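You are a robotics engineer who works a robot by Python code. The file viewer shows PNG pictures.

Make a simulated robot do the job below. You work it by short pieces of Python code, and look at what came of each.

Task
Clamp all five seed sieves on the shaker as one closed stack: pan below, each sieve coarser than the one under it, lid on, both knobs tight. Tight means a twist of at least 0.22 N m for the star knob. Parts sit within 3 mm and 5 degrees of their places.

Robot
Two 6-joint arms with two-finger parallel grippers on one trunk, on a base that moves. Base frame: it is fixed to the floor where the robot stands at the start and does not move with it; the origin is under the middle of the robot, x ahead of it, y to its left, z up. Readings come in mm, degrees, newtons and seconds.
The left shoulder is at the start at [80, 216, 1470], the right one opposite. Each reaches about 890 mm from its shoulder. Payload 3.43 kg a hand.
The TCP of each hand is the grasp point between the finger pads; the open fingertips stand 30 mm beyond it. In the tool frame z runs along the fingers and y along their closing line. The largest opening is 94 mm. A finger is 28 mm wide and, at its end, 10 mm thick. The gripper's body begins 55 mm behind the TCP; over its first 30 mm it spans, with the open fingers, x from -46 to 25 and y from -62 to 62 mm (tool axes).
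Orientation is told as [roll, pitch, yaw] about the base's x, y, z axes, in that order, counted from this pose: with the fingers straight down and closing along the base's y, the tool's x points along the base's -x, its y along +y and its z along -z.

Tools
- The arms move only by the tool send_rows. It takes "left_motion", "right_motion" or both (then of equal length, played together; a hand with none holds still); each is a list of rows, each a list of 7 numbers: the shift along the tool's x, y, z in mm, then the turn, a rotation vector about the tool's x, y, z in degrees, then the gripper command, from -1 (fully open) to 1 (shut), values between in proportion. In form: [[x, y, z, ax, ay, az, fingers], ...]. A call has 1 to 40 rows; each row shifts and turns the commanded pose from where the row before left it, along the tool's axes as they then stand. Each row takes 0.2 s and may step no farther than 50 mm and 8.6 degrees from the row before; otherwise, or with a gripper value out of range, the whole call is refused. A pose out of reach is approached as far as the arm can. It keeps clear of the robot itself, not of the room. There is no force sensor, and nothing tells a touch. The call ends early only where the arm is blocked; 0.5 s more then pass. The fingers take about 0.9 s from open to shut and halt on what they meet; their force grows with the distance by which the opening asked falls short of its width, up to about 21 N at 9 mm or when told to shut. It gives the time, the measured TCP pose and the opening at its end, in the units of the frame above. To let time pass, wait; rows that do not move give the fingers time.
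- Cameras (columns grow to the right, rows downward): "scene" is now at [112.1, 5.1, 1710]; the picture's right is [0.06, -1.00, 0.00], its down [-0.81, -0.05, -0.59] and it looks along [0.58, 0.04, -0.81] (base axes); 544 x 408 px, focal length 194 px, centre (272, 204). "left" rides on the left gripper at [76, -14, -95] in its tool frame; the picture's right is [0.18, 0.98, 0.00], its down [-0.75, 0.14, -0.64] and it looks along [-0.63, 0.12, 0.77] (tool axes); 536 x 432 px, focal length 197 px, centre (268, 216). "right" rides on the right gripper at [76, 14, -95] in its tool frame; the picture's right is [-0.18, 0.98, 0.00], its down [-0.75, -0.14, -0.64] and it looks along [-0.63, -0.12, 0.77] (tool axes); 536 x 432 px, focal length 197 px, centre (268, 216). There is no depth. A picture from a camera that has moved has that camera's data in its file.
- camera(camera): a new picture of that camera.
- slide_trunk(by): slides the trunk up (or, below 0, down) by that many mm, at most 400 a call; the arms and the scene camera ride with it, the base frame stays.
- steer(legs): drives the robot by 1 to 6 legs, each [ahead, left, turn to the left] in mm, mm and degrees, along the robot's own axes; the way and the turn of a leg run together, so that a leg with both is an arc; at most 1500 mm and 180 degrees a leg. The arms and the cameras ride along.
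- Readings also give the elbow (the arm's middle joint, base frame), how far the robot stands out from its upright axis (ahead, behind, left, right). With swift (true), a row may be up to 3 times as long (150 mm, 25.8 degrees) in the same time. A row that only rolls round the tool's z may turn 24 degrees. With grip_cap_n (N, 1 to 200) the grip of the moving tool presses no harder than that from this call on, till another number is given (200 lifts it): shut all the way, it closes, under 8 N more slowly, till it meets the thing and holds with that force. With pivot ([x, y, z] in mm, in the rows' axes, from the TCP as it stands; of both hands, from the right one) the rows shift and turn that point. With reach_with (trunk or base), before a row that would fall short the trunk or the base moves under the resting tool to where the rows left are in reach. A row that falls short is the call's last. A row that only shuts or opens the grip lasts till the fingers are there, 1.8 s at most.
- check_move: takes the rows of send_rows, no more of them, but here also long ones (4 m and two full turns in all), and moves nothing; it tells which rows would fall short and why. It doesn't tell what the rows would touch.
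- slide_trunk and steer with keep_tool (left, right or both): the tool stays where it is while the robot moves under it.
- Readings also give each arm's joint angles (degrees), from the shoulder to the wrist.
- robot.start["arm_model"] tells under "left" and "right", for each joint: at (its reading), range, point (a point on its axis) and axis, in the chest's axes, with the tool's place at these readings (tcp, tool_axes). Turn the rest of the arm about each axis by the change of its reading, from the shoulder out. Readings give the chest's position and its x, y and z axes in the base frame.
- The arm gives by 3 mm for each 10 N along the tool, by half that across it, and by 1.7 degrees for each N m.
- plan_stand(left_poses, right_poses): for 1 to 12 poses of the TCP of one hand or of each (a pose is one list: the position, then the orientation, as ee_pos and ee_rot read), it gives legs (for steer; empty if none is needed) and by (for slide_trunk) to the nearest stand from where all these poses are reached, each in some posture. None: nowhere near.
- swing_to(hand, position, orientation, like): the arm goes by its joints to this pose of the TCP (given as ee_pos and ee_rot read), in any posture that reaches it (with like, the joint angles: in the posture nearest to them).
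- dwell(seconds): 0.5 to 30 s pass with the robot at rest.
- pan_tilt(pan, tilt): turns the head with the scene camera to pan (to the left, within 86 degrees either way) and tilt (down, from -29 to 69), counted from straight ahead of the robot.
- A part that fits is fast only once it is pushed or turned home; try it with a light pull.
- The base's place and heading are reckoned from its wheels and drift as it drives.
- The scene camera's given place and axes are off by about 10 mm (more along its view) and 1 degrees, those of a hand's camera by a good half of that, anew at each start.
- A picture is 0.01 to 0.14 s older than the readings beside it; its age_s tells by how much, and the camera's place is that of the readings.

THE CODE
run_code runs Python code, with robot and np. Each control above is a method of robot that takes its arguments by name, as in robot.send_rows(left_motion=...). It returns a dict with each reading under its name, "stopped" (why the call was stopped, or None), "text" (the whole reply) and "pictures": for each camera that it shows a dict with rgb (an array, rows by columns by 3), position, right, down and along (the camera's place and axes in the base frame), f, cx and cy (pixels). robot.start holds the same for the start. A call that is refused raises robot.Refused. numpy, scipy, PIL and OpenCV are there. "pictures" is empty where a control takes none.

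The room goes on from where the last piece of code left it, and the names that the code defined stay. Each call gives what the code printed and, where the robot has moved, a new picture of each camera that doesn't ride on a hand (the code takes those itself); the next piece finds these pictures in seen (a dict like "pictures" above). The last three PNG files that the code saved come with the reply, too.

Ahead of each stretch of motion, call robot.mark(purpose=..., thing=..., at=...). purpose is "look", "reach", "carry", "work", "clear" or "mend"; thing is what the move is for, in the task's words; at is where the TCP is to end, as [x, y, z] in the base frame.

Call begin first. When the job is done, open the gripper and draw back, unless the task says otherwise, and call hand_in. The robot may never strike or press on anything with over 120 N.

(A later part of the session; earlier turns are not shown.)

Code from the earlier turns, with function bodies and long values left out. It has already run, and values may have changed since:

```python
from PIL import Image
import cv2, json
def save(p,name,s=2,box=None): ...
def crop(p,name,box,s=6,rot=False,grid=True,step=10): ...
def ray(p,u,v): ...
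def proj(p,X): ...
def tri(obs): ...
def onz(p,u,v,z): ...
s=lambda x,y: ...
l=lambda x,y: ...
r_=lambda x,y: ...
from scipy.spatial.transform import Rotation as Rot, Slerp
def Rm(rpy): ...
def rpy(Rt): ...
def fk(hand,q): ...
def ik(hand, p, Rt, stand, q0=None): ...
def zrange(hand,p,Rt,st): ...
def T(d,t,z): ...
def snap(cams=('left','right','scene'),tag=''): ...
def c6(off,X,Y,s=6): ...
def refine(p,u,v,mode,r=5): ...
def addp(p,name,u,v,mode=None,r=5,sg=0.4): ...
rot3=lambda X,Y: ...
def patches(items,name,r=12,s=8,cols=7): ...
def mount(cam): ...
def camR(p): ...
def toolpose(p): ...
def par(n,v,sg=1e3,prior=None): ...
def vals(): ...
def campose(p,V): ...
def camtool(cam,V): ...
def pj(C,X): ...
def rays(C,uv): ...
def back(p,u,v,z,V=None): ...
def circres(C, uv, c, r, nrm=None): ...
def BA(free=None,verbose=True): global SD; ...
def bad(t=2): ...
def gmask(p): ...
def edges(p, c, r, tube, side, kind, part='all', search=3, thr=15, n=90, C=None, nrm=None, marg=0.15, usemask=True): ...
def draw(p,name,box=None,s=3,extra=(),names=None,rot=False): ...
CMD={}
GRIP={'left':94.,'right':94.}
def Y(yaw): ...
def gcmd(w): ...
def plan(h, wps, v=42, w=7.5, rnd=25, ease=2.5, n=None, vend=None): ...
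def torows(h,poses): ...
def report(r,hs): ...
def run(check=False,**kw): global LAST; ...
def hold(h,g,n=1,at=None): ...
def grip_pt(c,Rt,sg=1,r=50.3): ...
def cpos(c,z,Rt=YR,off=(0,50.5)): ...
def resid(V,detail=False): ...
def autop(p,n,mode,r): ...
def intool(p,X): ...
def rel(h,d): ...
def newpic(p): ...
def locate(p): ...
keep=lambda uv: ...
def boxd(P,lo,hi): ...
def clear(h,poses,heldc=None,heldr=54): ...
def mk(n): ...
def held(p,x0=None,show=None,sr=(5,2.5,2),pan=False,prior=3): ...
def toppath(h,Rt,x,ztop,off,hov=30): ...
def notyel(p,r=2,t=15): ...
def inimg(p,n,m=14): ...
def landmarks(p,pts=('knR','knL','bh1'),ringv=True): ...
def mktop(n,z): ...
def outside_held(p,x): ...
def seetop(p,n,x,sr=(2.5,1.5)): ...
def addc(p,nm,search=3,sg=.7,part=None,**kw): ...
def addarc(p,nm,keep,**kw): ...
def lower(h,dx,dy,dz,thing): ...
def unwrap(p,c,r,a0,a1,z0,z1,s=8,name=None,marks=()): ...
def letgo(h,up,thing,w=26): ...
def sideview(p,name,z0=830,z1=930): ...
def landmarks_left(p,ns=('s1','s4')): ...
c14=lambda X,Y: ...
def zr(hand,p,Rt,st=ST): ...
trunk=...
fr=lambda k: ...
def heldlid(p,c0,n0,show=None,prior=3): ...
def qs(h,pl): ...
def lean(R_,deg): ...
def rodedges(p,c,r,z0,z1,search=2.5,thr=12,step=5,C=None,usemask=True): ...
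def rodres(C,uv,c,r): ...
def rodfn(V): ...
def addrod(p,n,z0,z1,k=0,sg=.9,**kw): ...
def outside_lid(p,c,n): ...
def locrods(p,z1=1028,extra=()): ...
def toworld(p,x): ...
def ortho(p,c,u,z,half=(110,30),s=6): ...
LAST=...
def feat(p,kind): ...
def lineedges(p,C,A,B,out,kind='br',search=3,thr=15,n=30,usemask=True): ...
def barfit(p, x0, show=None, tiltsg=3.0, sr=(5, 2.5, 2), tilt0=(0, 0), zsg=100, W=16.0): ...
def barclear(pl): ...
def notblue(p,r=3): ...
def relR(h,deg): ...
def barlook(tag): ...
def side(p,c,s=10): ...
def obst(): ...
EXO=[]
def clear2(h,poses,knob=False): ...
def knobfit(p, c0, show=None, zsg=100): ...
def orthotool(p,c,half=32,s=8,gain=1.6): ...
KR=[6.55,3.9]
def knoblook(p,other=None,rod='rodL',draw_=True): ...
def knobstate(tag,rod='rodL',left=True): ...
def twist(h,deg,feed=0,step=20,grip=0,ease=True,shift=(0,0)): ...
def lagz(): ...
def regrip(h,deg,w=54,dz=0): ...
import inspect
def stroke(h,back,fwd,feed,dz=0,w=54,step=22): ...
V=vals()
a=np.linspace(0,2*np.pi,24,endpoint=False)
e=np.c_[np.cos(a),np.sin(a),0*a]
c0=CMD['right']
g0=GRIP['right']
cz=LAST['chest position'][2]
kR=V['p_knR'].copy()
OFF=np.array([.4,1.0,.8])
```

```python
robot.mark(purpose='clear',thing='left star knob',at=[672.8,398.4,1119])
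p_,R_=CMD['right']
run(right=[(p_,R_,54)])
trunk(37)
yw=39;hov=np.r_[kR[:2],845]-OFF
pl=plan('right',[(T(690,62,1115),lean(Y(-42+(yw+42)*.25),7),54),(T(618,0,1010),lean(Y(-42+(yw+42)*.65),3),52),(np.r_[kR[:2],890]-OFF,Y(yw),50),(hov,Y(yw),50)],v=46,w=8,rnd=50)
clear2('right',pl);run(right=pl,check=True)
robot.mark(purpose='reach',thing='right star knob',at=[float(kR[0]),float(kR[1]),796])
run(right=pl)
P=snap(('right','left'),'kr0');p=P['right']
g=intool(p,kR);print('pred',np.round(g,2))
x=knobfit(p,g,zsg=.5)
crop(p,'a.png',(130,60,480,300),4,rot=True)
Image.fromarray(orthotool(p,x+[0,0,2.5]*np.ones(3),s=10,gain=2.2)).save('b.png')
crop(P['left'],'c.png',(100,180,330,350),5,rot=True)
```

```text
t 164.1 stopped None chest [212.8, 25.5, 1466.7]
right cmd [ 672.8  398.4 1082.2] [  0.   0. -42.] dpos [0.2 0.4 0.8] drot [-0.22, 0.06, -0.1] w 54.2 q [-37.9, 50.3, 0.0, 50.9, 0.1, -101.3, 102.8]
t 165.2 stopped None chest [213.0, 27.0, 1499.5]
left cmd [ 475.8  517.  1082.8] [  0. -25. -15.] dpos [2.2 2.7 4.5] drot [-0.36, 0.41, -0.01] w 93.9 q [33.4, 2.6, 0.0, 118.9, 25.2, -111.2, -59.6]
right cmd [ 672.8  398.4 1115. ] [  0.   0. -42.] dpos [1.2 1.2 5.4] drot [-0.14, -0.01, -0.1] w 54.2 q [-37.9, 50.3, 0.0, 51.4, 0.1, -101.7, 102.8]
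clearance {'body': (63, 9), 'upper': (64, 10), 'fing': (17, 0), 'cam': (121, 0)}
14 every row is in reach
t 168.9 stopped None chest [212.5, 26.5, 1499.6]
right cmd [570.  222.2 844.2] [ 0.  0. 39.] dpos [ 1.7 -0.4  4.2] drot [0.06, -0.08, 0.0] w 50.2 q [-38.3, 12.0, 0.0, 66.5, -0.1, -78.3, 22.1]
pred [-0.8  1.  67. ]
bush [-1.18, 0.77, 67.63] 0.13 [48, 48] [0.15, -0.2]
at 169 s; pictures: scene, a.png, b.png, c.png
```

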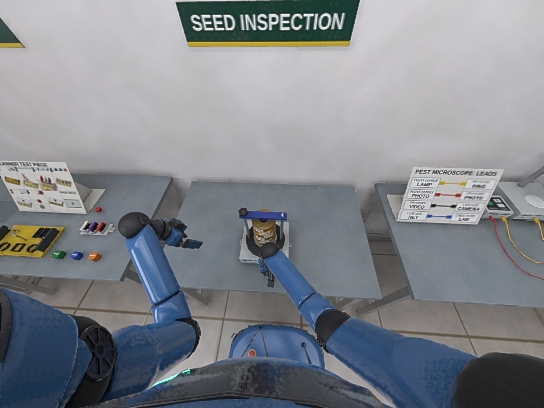

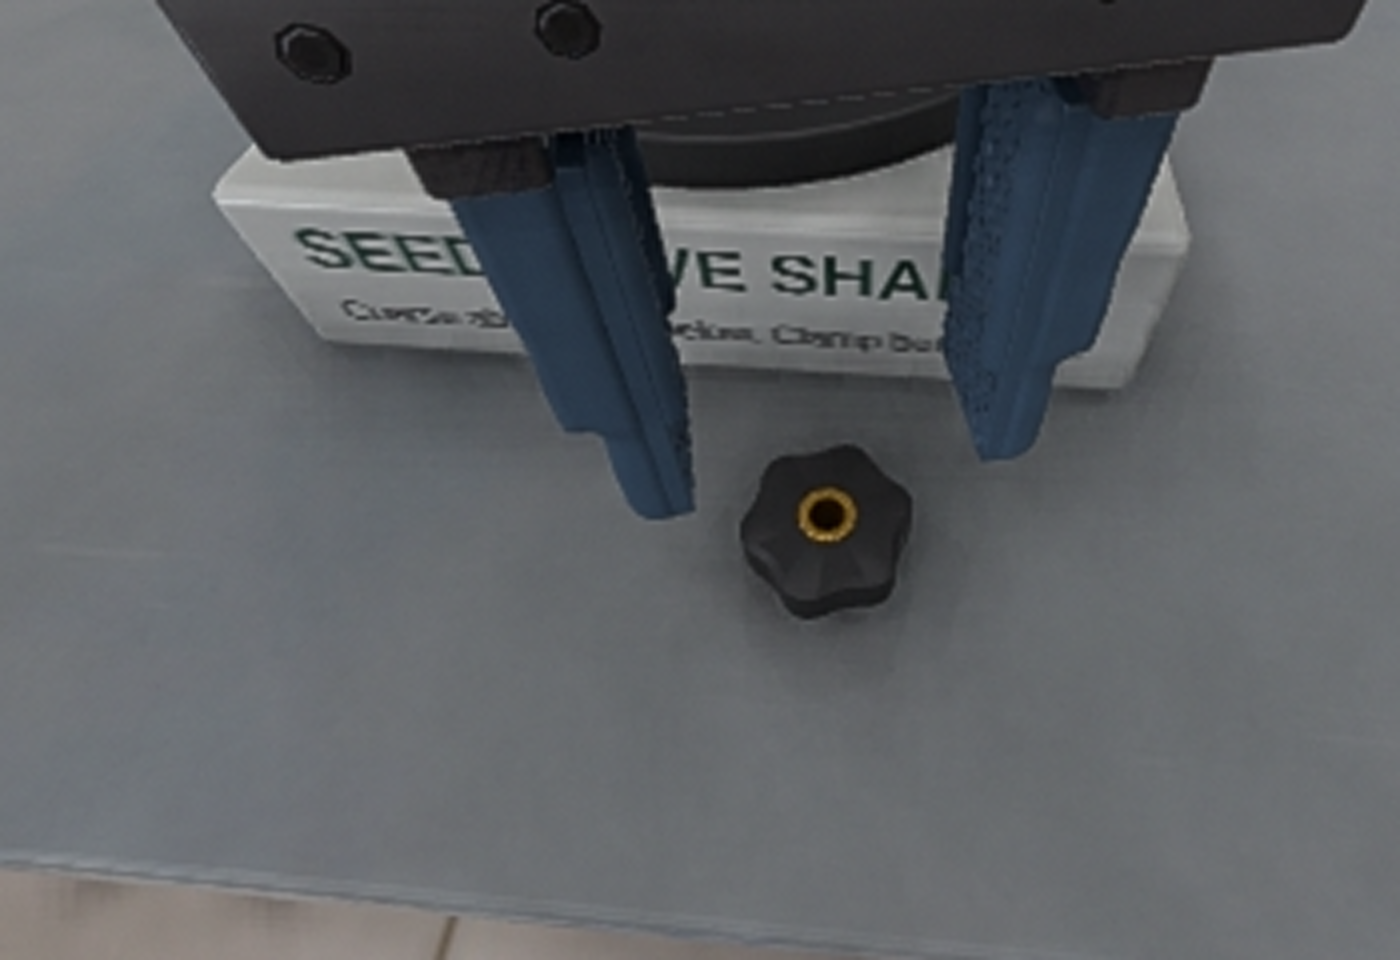

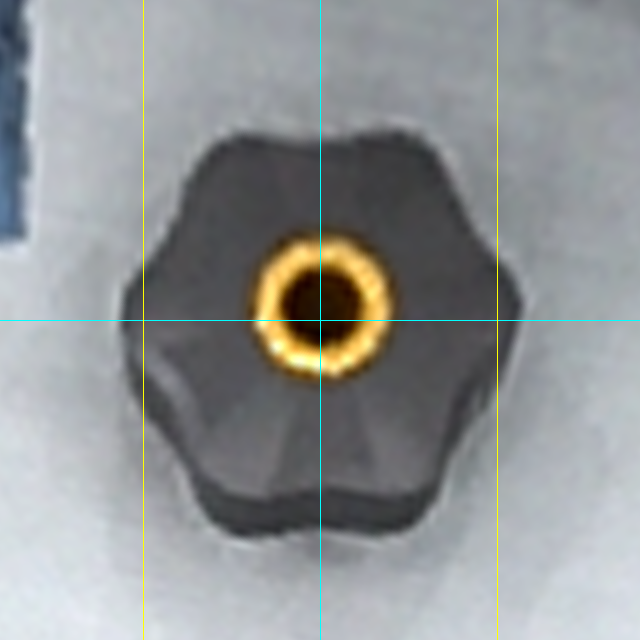

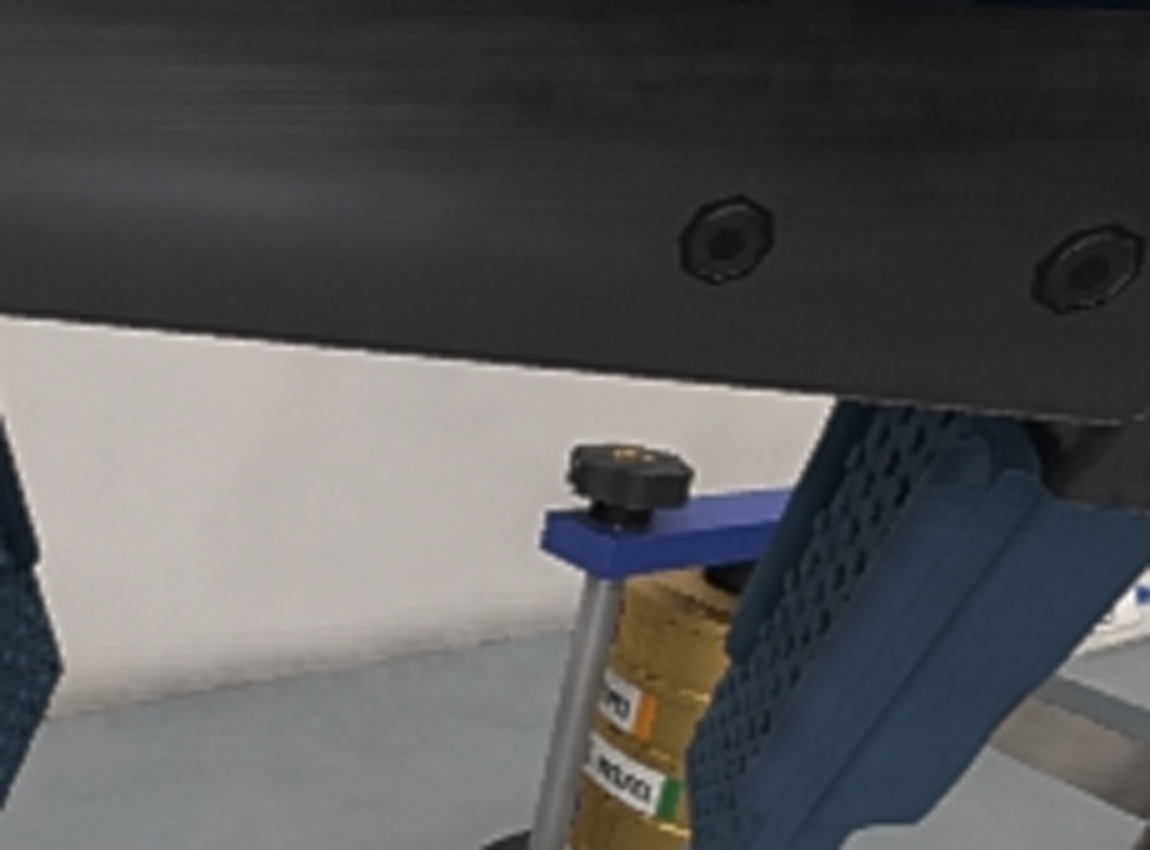

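```python
for h in CMD: CMD[h]=(CMD[h][0]+[0,0,3.5],CMD[h][1])
p_,R_=CMD['right'];tg=p_+R_@np.array([-1.0,.85,52.8])
pl=plan('right',[(tg,R_,48)],v=20,ease=1.5,vend=2.5)
pl.append((tg,R_,0))
run(right=pl)
p=snap(('right',),'kr1')['right']
x=knobfit(p,[0,0,14.6],zsg=.7)
crop(p,'a.png',(130,60,480,300),4,rot=True)
Image.fromarray(orthotool(p,[0,0,17],s=10,gain=2.2)).save('b.png')
```

```text
t 170.7 stopped None chest [213.9, 26.1, 1502.9]
right cmd [570.3 223.5 794.9] [ 0.  0. 39.] dpos [-0.1  0.1  1.6] drot [-0.28, 0.03, 0.1] w 33.8 q [-38.5, 17.8, 0.0, 47.2, -0.1, -65.2, 22.3]
bush [-0.84, -0.01, 15.88] 0.26 [48, 39] [0.13, -0.01]
at 171 s; pictures: scene, a.png, b.png
```

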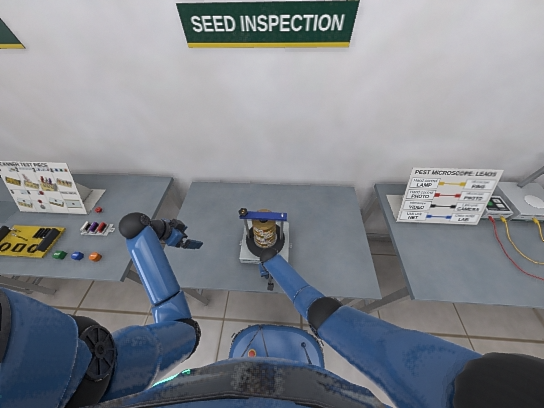

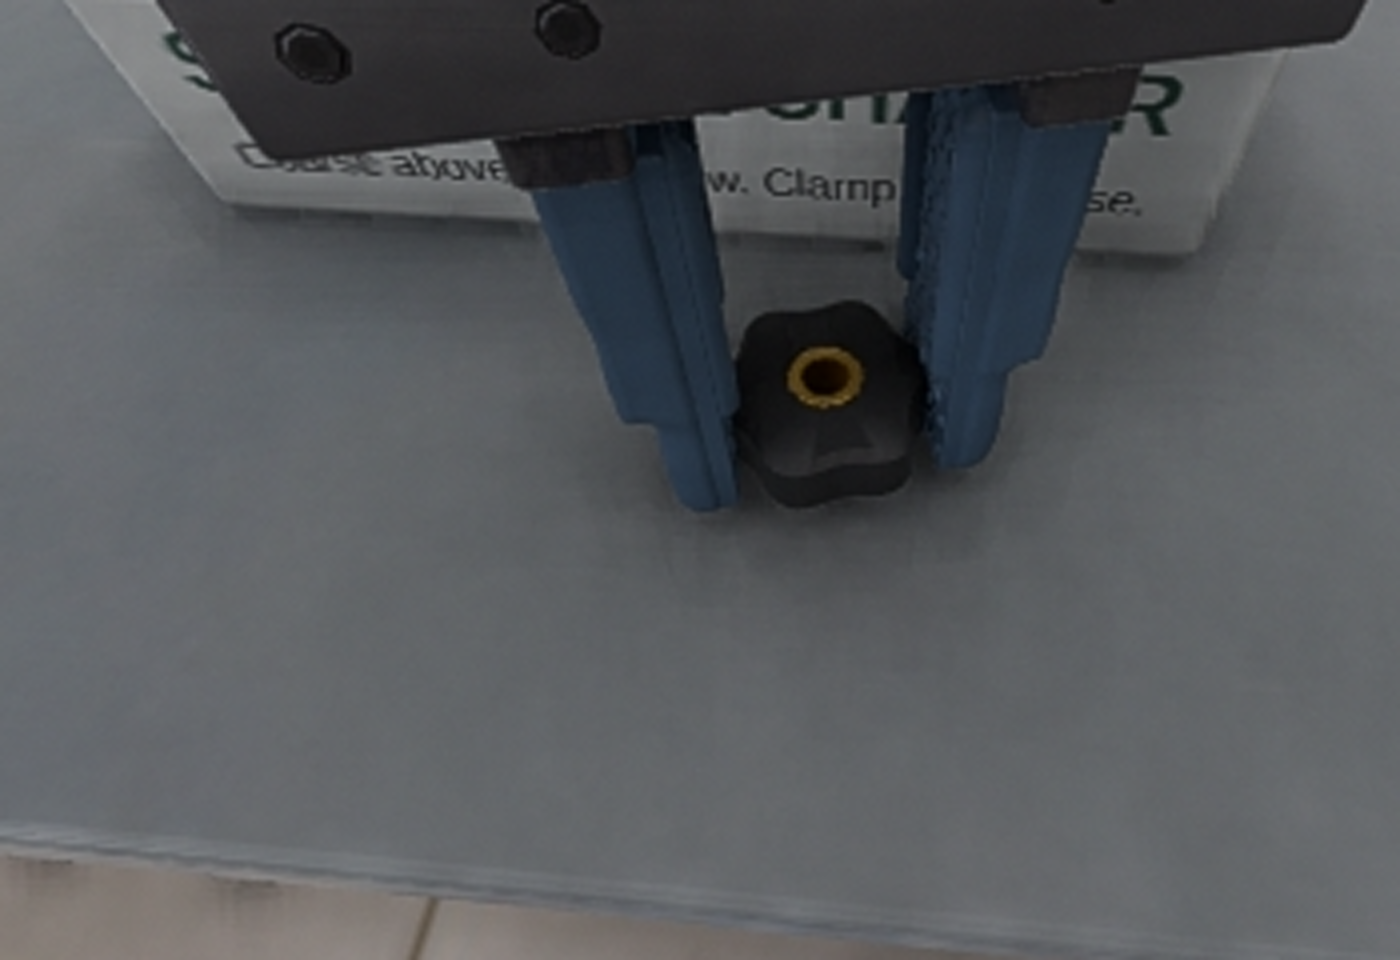

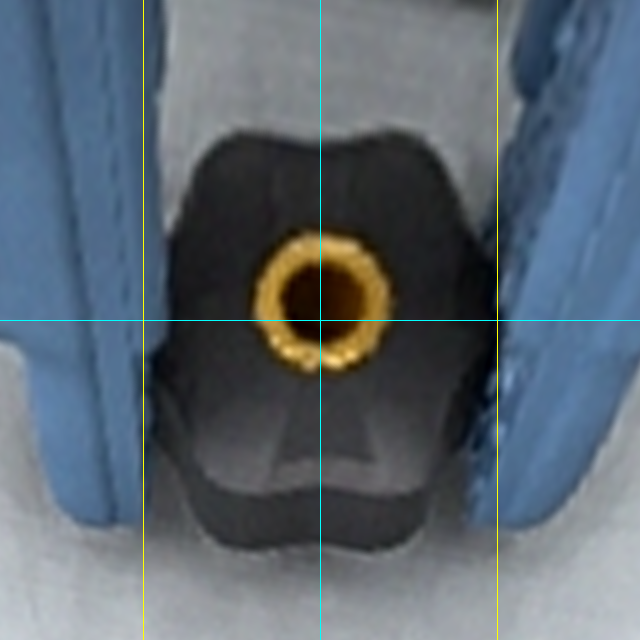

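```python
rR=vals()['p_rodR'];p_,R_=CMD['right']
YW=208;hov=np.r_[rR[:2],1105]-np.array([.4,.6,1.0])
pl=plan('right',[(p_+[0,0,35],Y(43),0),(T(622,-35,950),Y(95),0),(T(655,-55,1075),lean(Y(150),7),0),(T(715,-59,1114),lean(Y(190),8),0),(hov+[0,0,3],Y(YW),0),(hov,Y(YW),0)],v=40,w=8.2,rnd=40)
print(len(pl));clear2('right',pl,knob=True);qs('right',pl);run(right=pl,check=True)
```

```text
24
clearance {'body': (30, 0), 'upper': (38, 7), 'fing': (17, 23), 'cam': (116, 12), 'knob': (5, 23)}
[612. -17. 803.] [-39.  17.   0.  50.   0. -67.  21.] 0.0
[613. -18. 826.] [-39.  14.   0.  59.   0. -73.  18.] 0.0
[614. -20. 850.] [-38.  12.   0.  66.   0. -78.   9.] 0.0
[615. -23. 869.] [-38.  11.   0.  71.   0. -82.   1.] 0.0
[617. -26. 887.] [-37.  10.   0.  75.   0. -86.  -8.] 0.0
[618. -28. 906.] [-37.  10.   0.  80.   0. -89. -16.] 0.0
[620. -31. 925.] [-36.   9.   0.  83.   0. -93. -25.] 0.0
[622. -34. 943.] [-36.   9.   0.  87.  -0. -96. -33.] 0.0
[625. -37. 962.] [-36.   9.   0.  90.  -1. -99. -42.] 0.0
[630. -40. 980.] [ -35.    9.    0.   93.   -2. -102.  -50.] 0.0
[635. -43. 998.] [ -35.   10.    0.   96.   -2. -104.  -59.] 0.0
[ 639.  -46. 1016.] [ -35.   10.    0.   99.   -3. -106.  -67.] 0.0
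[ 644.  -48. 1034.] [ -34.   11.    0.  101.   -4. -108.  -76.] 0.0
[ 649.  -51. 1052.] [ -34.   11.    0.  104.   -4. -110.  -85.] 0.0
[ 655.  -54. 1070.] [ -33.   12.    0.  106.   -4. -112.  -94.] 0.0
[ 664.  -56. 1081.] [ -32.   14.    0.  106.   -4. -114. -103.] 0.0
[ 676.  -56. 1089.] [ -31.   16.    0.  105.   -4. -114. -112.] 0.0
[ 688.  -57. 1097.] [ -30.   17.    0.  104.   -4. -114. -121.] 0.0
[ 700.  -58. 1105.] [ -30.   19.    0.  102.   -4. -115. -130.] 0.0
[ 714.  -59. 1111.] [ -29.   21.    0.  100.   -4. -115. -139.] 0.0
[ 735.  -59. 1112.] [ -27.   25.    0.   95.   -2. -115. -147.] 0.0
[ 758.  -60. 1109.] [ -25.   29.    0.   87.   -1. -114. -155.] 0.0
[ 772.  -60. 1106.] [ -24.   32.    0.   82.   -0. -113. -160.] 0.0
[ 776.  -60. 1104.] [ -24.   33.    0.   80.    0. -113. -161.] 0.0
24 every row is in reach
at 171 s; pictures: scene
```

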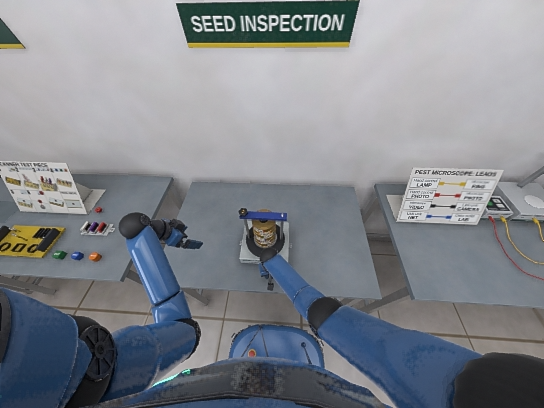

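```python
hov=np.r_[rR[:2],1106]-np.array([.4,.6,1.0])
pl=plan('right',[(p_+[0,0,35],Y(43),0),(T(622,-35,950),lean(Y(95),2),0),(T(655,-55,1075),lean(Y(150),10),0),(T(715,-59,1114),lean(Y(190),11),0),(hov+[0,0,3],Y(YW),0),(hov,Y(YW),0)],v=40,w=8.2,rnd=40)
clear2('right',pl,knob=True);run(right=pl,check=True)
robot.mark(purpose='carry',thing='right star knob',at=[float(rR[0]),float(rR[1]),1088])
run(right=pl)
p=knobstate('kr2',rod='rodR',left=False)
crop(p,'b.png',(0,0,536,432),2,rot=True)
```

```text
clearance {'body': (30, 0), 'upper': (41, 7), 'fing': (18, 23), 'cam': (119, 0), 'knob': (6, 23)}
24 every row is in reach
t 176.0 stopped None chest [214.0, 26.1, 1502.9]
right cmd [ 737.8  248.3 1105. ] [   0.    0. -152.] dpos [-0.4  0.9  1.8] drot [-0.01, 0.22, 0.2] w 33.8 q [-24.0, 33.3, 0.0, 79.8, 0.1, -113.2, -161.4]
bush [-2.6, -0.43, 17.86] 0.33 [48, 27] [0.07, 0.06]
corr [-0.09, 0.6, -0.16, 0.07, -0.04, -0.02] [0.54, 0.5, 0.45, 0.08, 0.09, 0.12] rod in tool [2.1, 0.77, 43.69]
at 176 s; pictures: scene, a.png, b.png
```

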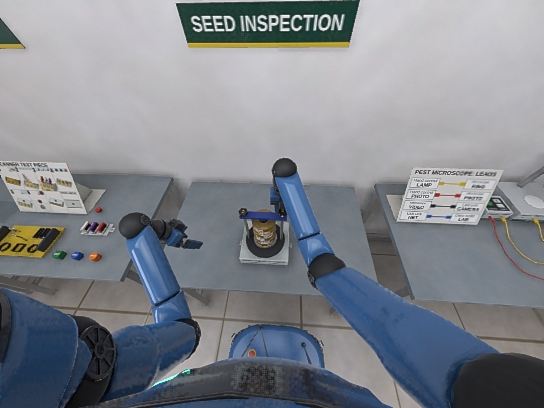

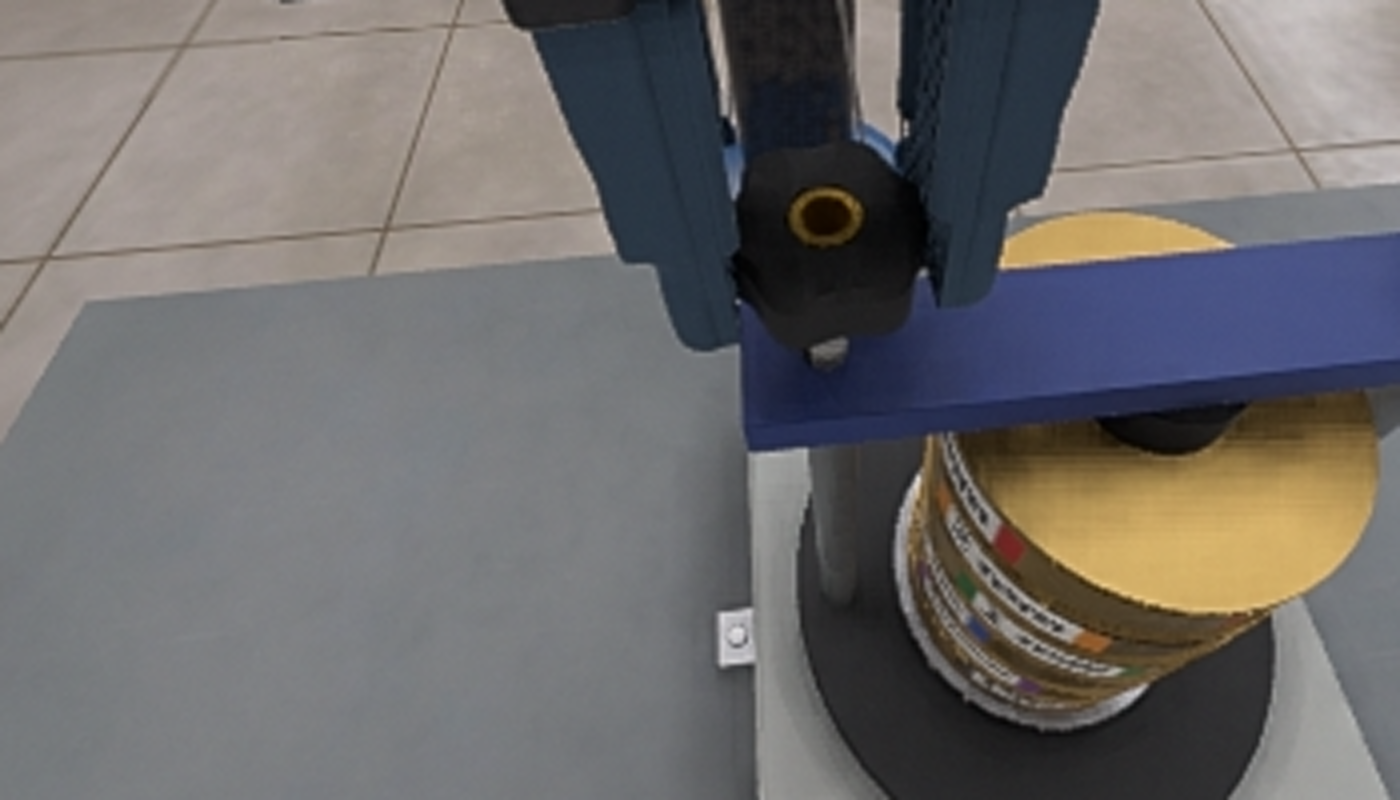

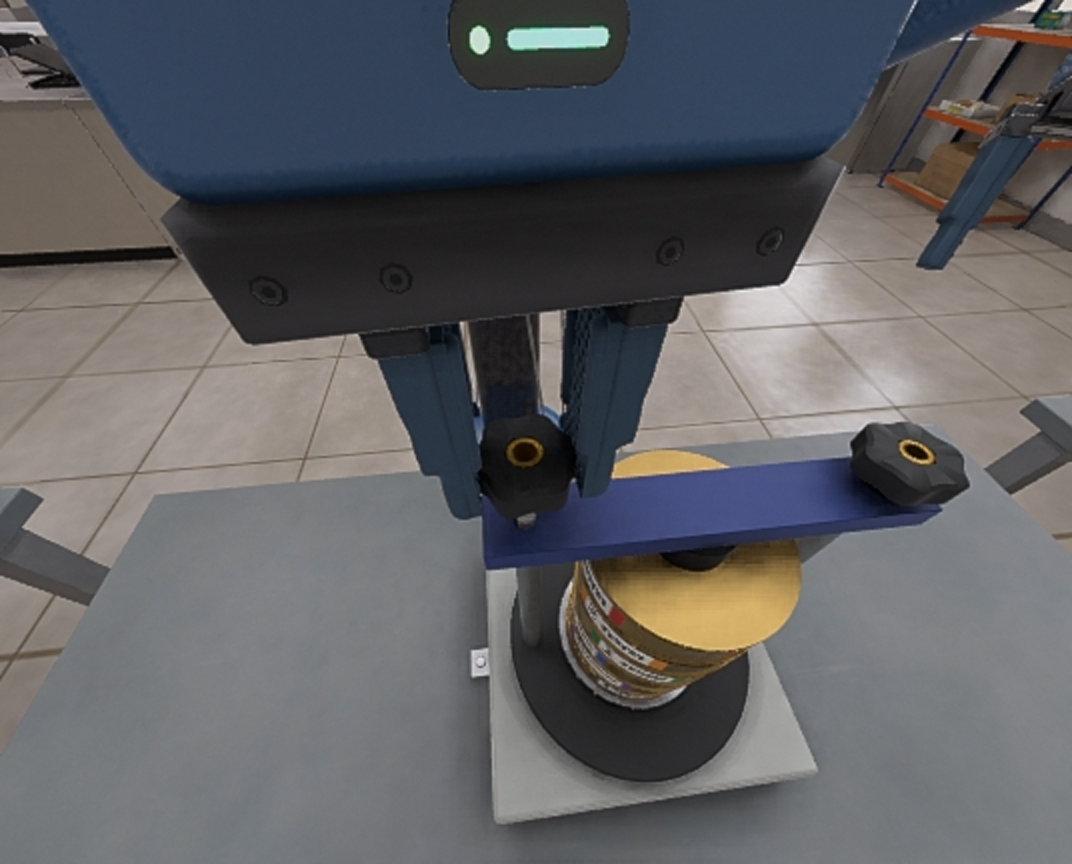

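```python
C=camtool(p['cam'],vals())
def ovl(p,rod,fn,box=(270,130,340,190),s=16):
    C=camtool(p['cam'],vals());H,W=p['rgb'].shape[:2]
    im=np.clip(p['rgb'][::-1,::-1].astype(float)*1.8,0,255).astype(np.uint8)
    rt=intool(p,vals()['p_'+rod]);zb=intool(p,np.r_[vals()['p_'+rod][:2],1047])
    c=pj(C,zb[None])[0];c=np.array([W-1-c[0],H-1-c[1]]);x0,y0=int(c[0]-35),int(c[1]-45)
    im=cv2.resize(im[y0:y0+70,x0:x0+70],None,fx=s,fy=s,interpolation=cv2.INTER_CUBIC)
    a=np.linspace(0,2*np.pi,40);e=np.c_[np.cos(a),np.sin(a),0*a]
    for cc,r,col in((zb,4,(0,255,0)),(rt,4,(255,0,0)),(np.array([-.3,-.1,15]),KR[0],(0,255,255))):
        U=pj(C,cc+r*e);U=np.c_[W-1-U[:,0]-x0+.5,H-1-U[:,1]-y0+.5]*s-.5
        for u in U: cv2.circle(im,(int(u[0]),int(u[1])),2,col,-1)
    Image.fromarray(im).save(fn)
ovl(p,'rodR','a.png')
for z in (14.5,15,15.5): knobfit(p,[0,0,z],zsg=.01)
```

```text
bush [-0.09, -0.07, 14.5] 0.38 [48, 27] [-0.12, -0.05]
bush [-0.46, -0.12, 15.0] 0.36 [48, 27] [-0.09, -0.04]
bush [-0.84, -0.17, 15.5] 0.34 [48, 27] [-0.06, -0.02]
at 176 s; pictures: a.png
```

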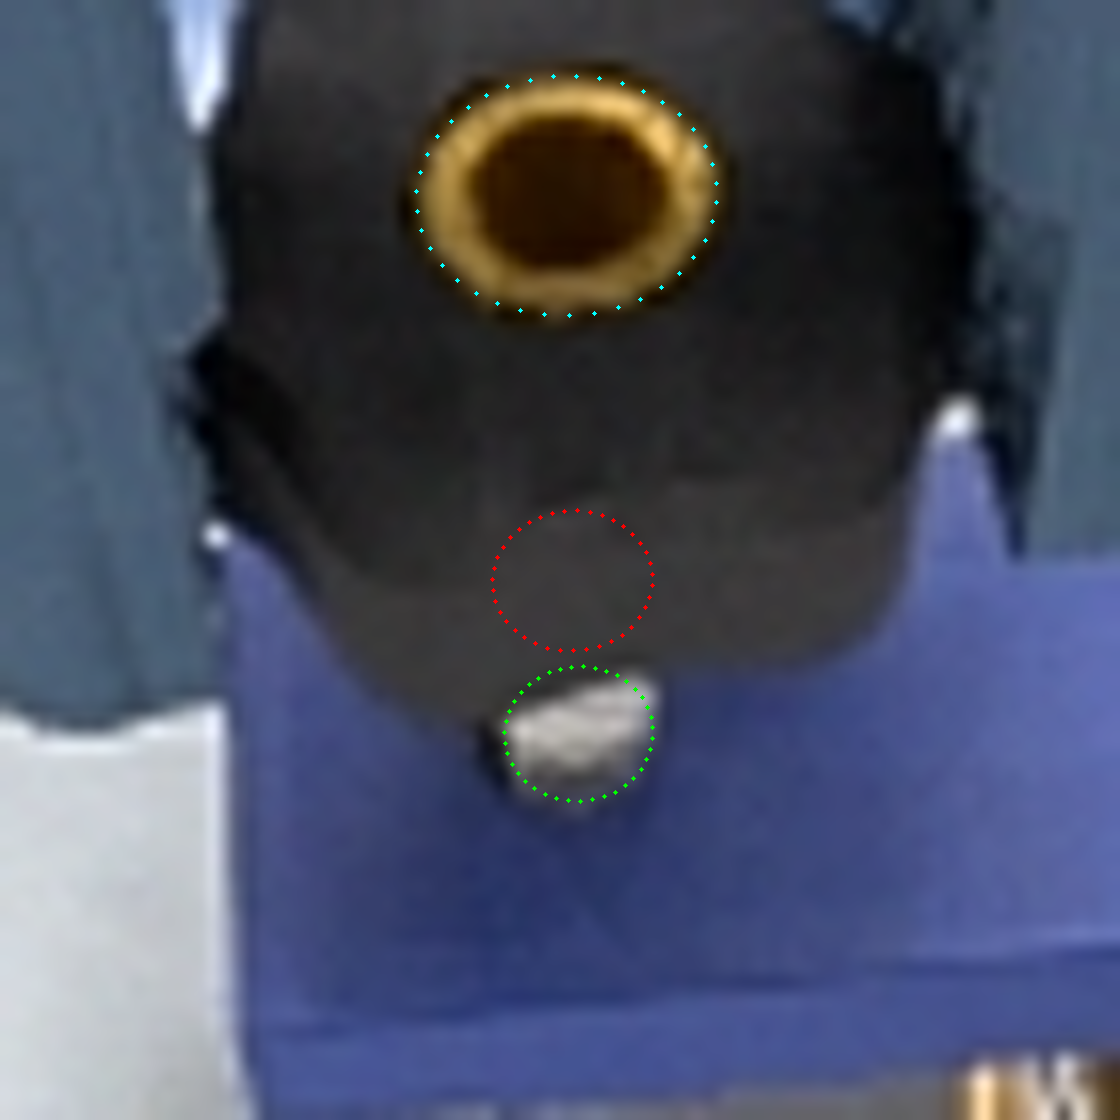

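```python
p_,R_=CMD['right']
def pose(dx,dy,dz,a): return (p_+R_@np.array([dx,dy,dz]),R_@Rot.from_rotvec([0,0,a],degrees=True).as_matrix(),0)
sx,sy=2.25,.85
pl=[pose(sx*.7,sy*.7,1.5,0),pose(sx,sy,3.8,0),pose(sx,sy,6,1),pose(sx,sy,8,4),pose(sx,sy,10,8),pose(sx,sy,12.5,13),pose(sx,sy,15,18),pose(sx,sy,17.3,22),pose(sx,sy,19,25),pose(sx,sy,19.8,26)]
run(right=pl)
print(lagz())
p=knobstate('kr3',rod='rodR',left=False)
for z in (14.5,): knobfit(p,[0,0,z],zsg=.01)
```

```text
t 178.1 stopped None chest [211.1, 25.4, 1502.9]
right cmd [ 740.2  248.6 1085.2] [   0.    0. -178.] dpos [0.1 0.1 4.8] drot [-0.21, 0.29, 0.3] w 33.8 q [-23.7, 33.2, 0.0, 76.8, 0.2, -110.2, -135.7]
-0.3
bush [-1.74, -0.19, 16.58] 0.39 [48, 48] [0.03, 0.11]
corr [-0.73, -0.66, 0.05, 0.04, -0.06, 0.03] [0.54, 0.61, 0.62, 0.09, 0.09, 0.12] rod in tool [0.35, -0.08, 26.65]
bush [-0.16, 0.03, 14.5] 0.4 [48, 48] [-0.08, 0.04]
at 178 s; pictures: scene, a.png
```

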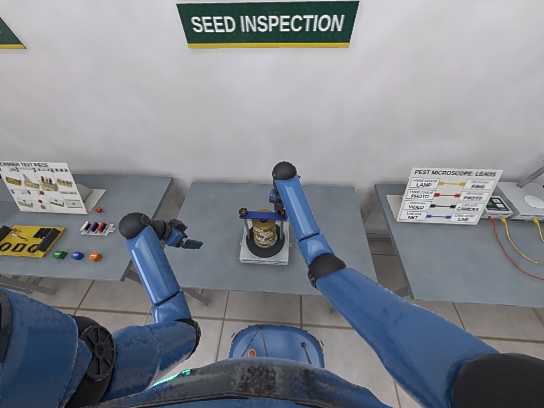

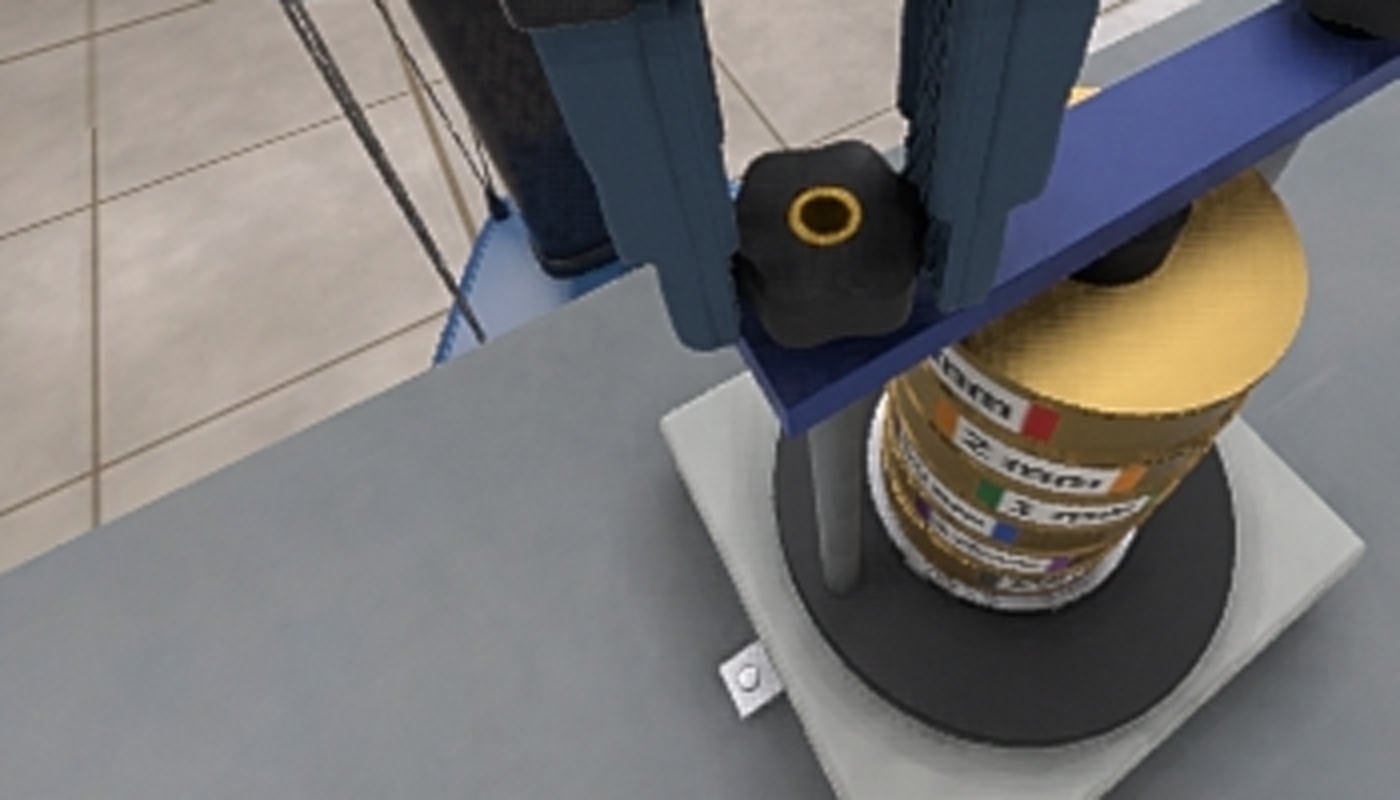

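```python
robot.mark(purpose='work',thing='right star knob',at=[740.2,248.6,1085.2])
run(right=twist('right',300,0,step=20),swift=True)
print(lagz())
p=knobstate('kr4',rod='rodR',left=False)
x=knobfit(p,[0,0,14.5],zsg=.01)
```

```text
t 181.8 stopped None chest [211.3, 25.3, 1502.8]
right cmd [ 740.2  248.6 1085.2] [   0.    0. -118.] dpos [-1.   1.1  3. ] drot [-0.18, 0.09, 0.2] w 33.8 q [-23.9, 33.1, 0.0, 76.7, 0.0, -110.1, 164.4]
-0.2
bush [-1.54, -0.26, 16.42] 0.43 [48, 48] [0.02, 0.15]
corr [-0.62, -0.61, 0.61, -0.02, -0.13, 0.01] [0.46, 0.4, 0.3, 0.08, 0.09, 0.12] rod in tool [0.1, 0.57, 25.45]
bush [-0.08, -0.05, 14.5] 0.44 [48, 48] [-0.09, 0.09]
at 182 s; pictures: scene, a.png
```

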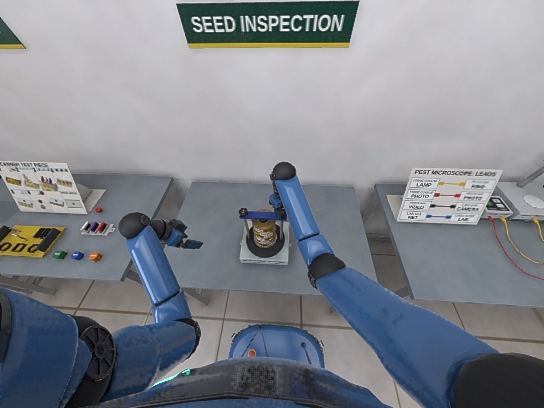

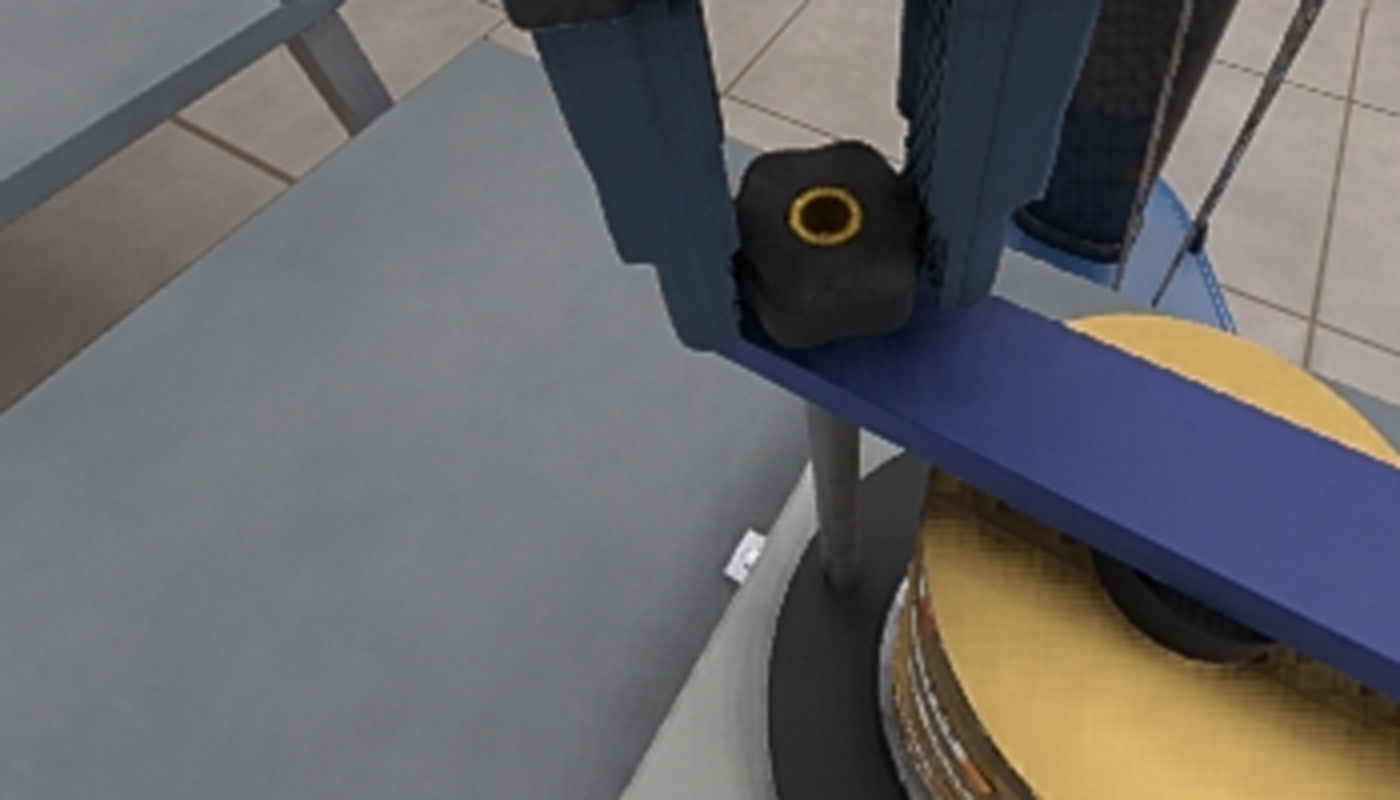

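```python
def kst(tag):
    p=snap(('right',),tag)['right'];x=knobfit(p,[0,0,14.5],zsg=.01);knoblook(p,rod='rodR');r=intool(p,vals()['p_rodR'])
    zb=14.5+(x[0]-r[0])*109.5/76
    print('  lag',lagz(),'w',LAST['right_width'],'j7',LAST['right_joint angles'][6],'bush z',round(zb,2),'rod-bush',round(r[2]-zb,2))
    crop(p,'a.png',(130,60,480,260),4,rot=True);return p,r
for i,dz in enumerate((-1.3,0,0)):
    robot.mark(purpose='work',thing='right star knob',at=[740.2,248.6,float(CMD['right'][0][2]-dz-1.15)])
    run(right=stroke('right',330,330,1.15,dz=dz),swift=True)
    p,r=kst('kr%d'%(5+i))
    if LAST['stopped'] or lagz()<-.6 or r[2]<21.3: break
```

```text
t 189.8 stopped None chest [212.7, 26.7, 1503.2]
right cmd [ 740.2  248.6 1085.3] [   0.    0. -118.] dpos [-1.1  2.9  1.4] drot [0.22, -0.01, -0.1] w 39.1 q [-23.7, 32.8, 0.0, 77.1, 0.3, -109.8, 164.8]
bush [-1.44, -0.11, 14.5] 0.43 [48, 48] [-0.08, 0.12]
corr [-1.1, -0.19, 0.2, 0.01, -0.01, 0.01] [0.52, 0.4, 0.31, 0.08, 0.09, 0.12] rod in tool [-1.14, 0.28, 24.32]
  lag 0.1 w 39.1 j7 164.8 bush z 14.08 rod-bush 10.24
t 197.6 stopped None chest [211.9, 25.0, 1503.8]
right cmd [ 740.2  248.6 1084.2] [   0.    0. -118.] dpos [-0.4  1.2  1.2] drot [0.04, -0.14, -0.0] w 34.1 q [-23.9, 32.8, 0.0, 76.8, 0.1, -109.4, 164.6]
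bush [-2.34, -0.22, 14.5] 0.43 [48, 48] [0.0, 0.13]
corr [-0.44, -0.83, 0.61, -0.02, -0.13, 0.02] [0.43, 0.37, 0.3, 0.08, 0.09, 0.12] rod in tool [-0.98, 0.7, 21.82]
  lag 0.0 w 34.1 j7 164.6 bush z 12.53 rod-bush 9.29
t 205.4 stopped None chest [212.3, 25.3, 1503.8]
right cmd [ 740.2  248.6 1083. ] [   0.    0. -118.] dpos [-0.5  1.5  0.9] drot [0.18, 0.13, -0.1] w 39.0 q [-23.8, 32.7, 0.0, 76.6, 0.3, -109.4, 164.6]
bush [-2.34, -0.23, 14.5] 0.42 [48, 48] [-0.03, 0.12]
corr [0.12, -0.11, -0.08, -0.03, -0.15, 0.0] [0.42, 0.37, 0.3, 0.08, 0.09, 0.12] rod in tool [-1.07, 0.87, 20.92]
  lag 0.1 w 39.0 j7 164.6 bush z 12.67 rod-bush 8.26
at 205 s; pictures: scene, a.png
```

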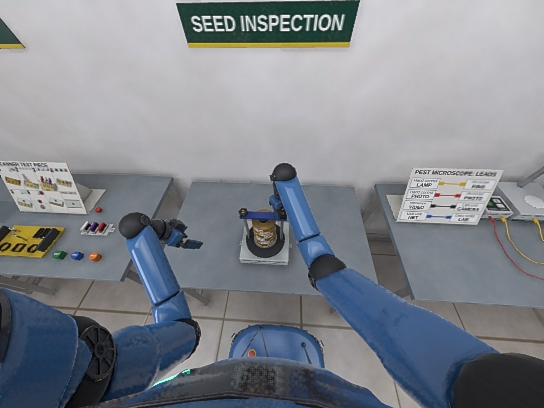

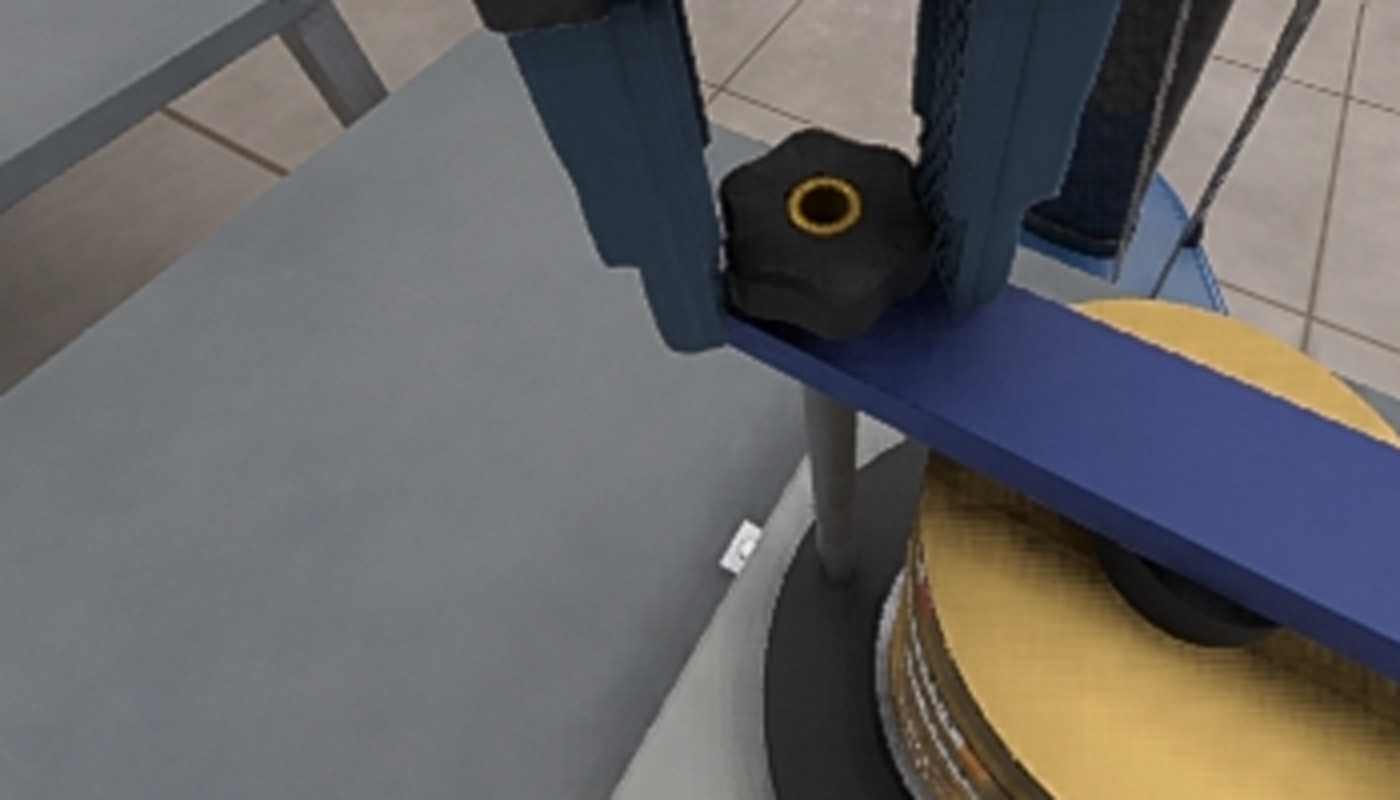

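```python
def stroke(h,back,fwd,feed,dz=0,w=54,step=22,shift=(0,0)):
    c0=CMD[h]
    pl=[(c0[0],c0[1],w)]+twist(h,-back,dz,step=24,grip=w,shift=shift);pl.append((pl[-1][0],pl[-1][1],0))
    CMD[h]=(pl[-1][0],pl[-1][1]);pl+=twist(h,fwd,feed,step=step);CMD[h]=c0
    return pl
robot.mark(purpose='work',thing='right star knob',at=[740,248.3,1082.8])
run(right=stroke('right',330,330,1.1,dz=-.9,shift=(-.6,.3)),swift=True)
p,r=kst('kr8')
```

```text
t 213.3 stopped None chest [212.0, 25.2, 1503.8]
right cmd [ 740.2  247.9 1082.8] [   0.    0. -118.] dpos [-0.4  2.4  0.9] drot [0.09, 0.18, 0.8] w 39.0 q [-23.8, 32.8, 0.0, 76.4, 0.2, -109.3, 163.8]
bush [-2.21, -0.18, 14.5] 0.4 [48, 48] [-0.03, 0.07]
corr [-0.44, 0.82, -0.02, 0.04, -0.12, -0.02] [0.42, 0.37, 0.3, 0.08, 0.09, 0.12] rod in tool [-1.37, 0.89, 20.7]
  lag -0.8 w 39.0 j7 163.8 bush z 13.28 rod-bush 7.42
at 213 s; pictures: scene, a.png
```

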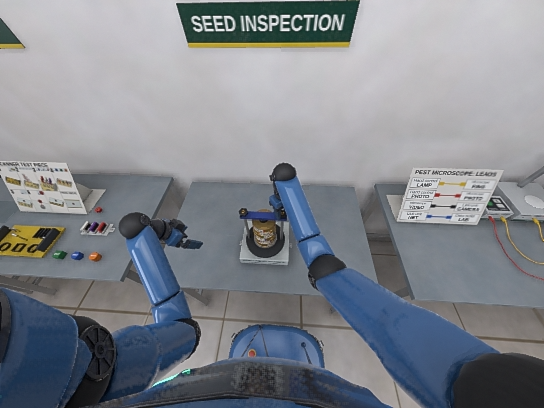

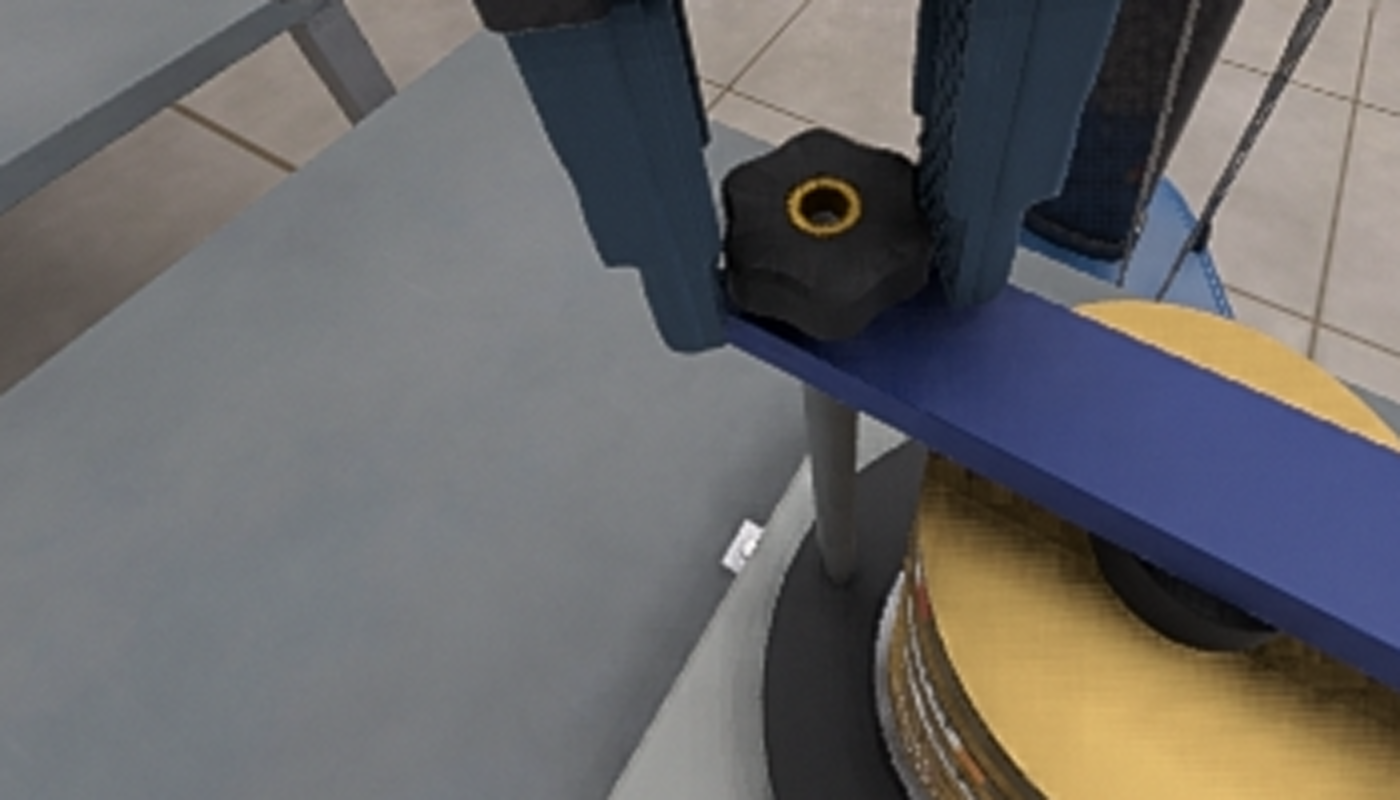

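```python
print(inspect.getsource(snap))
P=snap(('right','left','scene'),'kr9')
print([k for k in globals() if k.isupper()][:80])
crop(P['left'],'c.png',(100,180,400,380),4,rot=True)
crop(P['scene'],'b.png',(225,180,305,280),10)
crop(P['right'],'a.png',(300,85,372,150),14,rot=True)
```

```text
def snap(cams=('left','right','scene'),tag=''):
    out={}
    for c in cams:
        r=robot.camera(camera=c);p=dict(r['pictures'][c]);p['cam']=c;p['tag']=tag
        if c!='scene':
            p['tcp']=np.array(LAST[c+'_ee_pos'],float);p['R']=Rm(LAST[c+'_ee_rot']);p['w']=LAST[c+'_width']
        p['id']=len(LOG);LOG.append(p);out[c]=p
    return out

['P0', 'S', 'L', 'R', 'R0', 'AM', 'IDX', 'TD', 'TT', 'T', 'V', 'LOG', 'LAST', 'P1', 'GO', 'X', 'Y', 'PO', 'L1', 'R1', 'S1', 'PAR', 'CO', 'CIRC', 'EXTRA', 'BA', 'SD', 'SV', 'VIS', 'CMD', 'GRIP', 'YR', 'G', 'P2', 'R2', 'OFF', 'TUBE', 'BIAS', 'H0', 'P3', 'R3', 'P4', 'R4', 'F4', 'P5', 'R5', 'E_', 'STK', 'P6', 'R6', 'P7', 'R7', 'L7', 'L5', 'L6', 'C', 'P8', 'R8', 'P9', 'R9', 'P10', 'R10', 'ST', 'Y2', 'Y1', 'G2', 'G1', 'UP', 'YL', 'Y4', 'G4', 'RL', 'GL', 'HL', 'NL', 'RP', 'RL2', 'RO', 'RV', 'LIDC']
at 213 s; pictures: c.png, b.png, a.png
```

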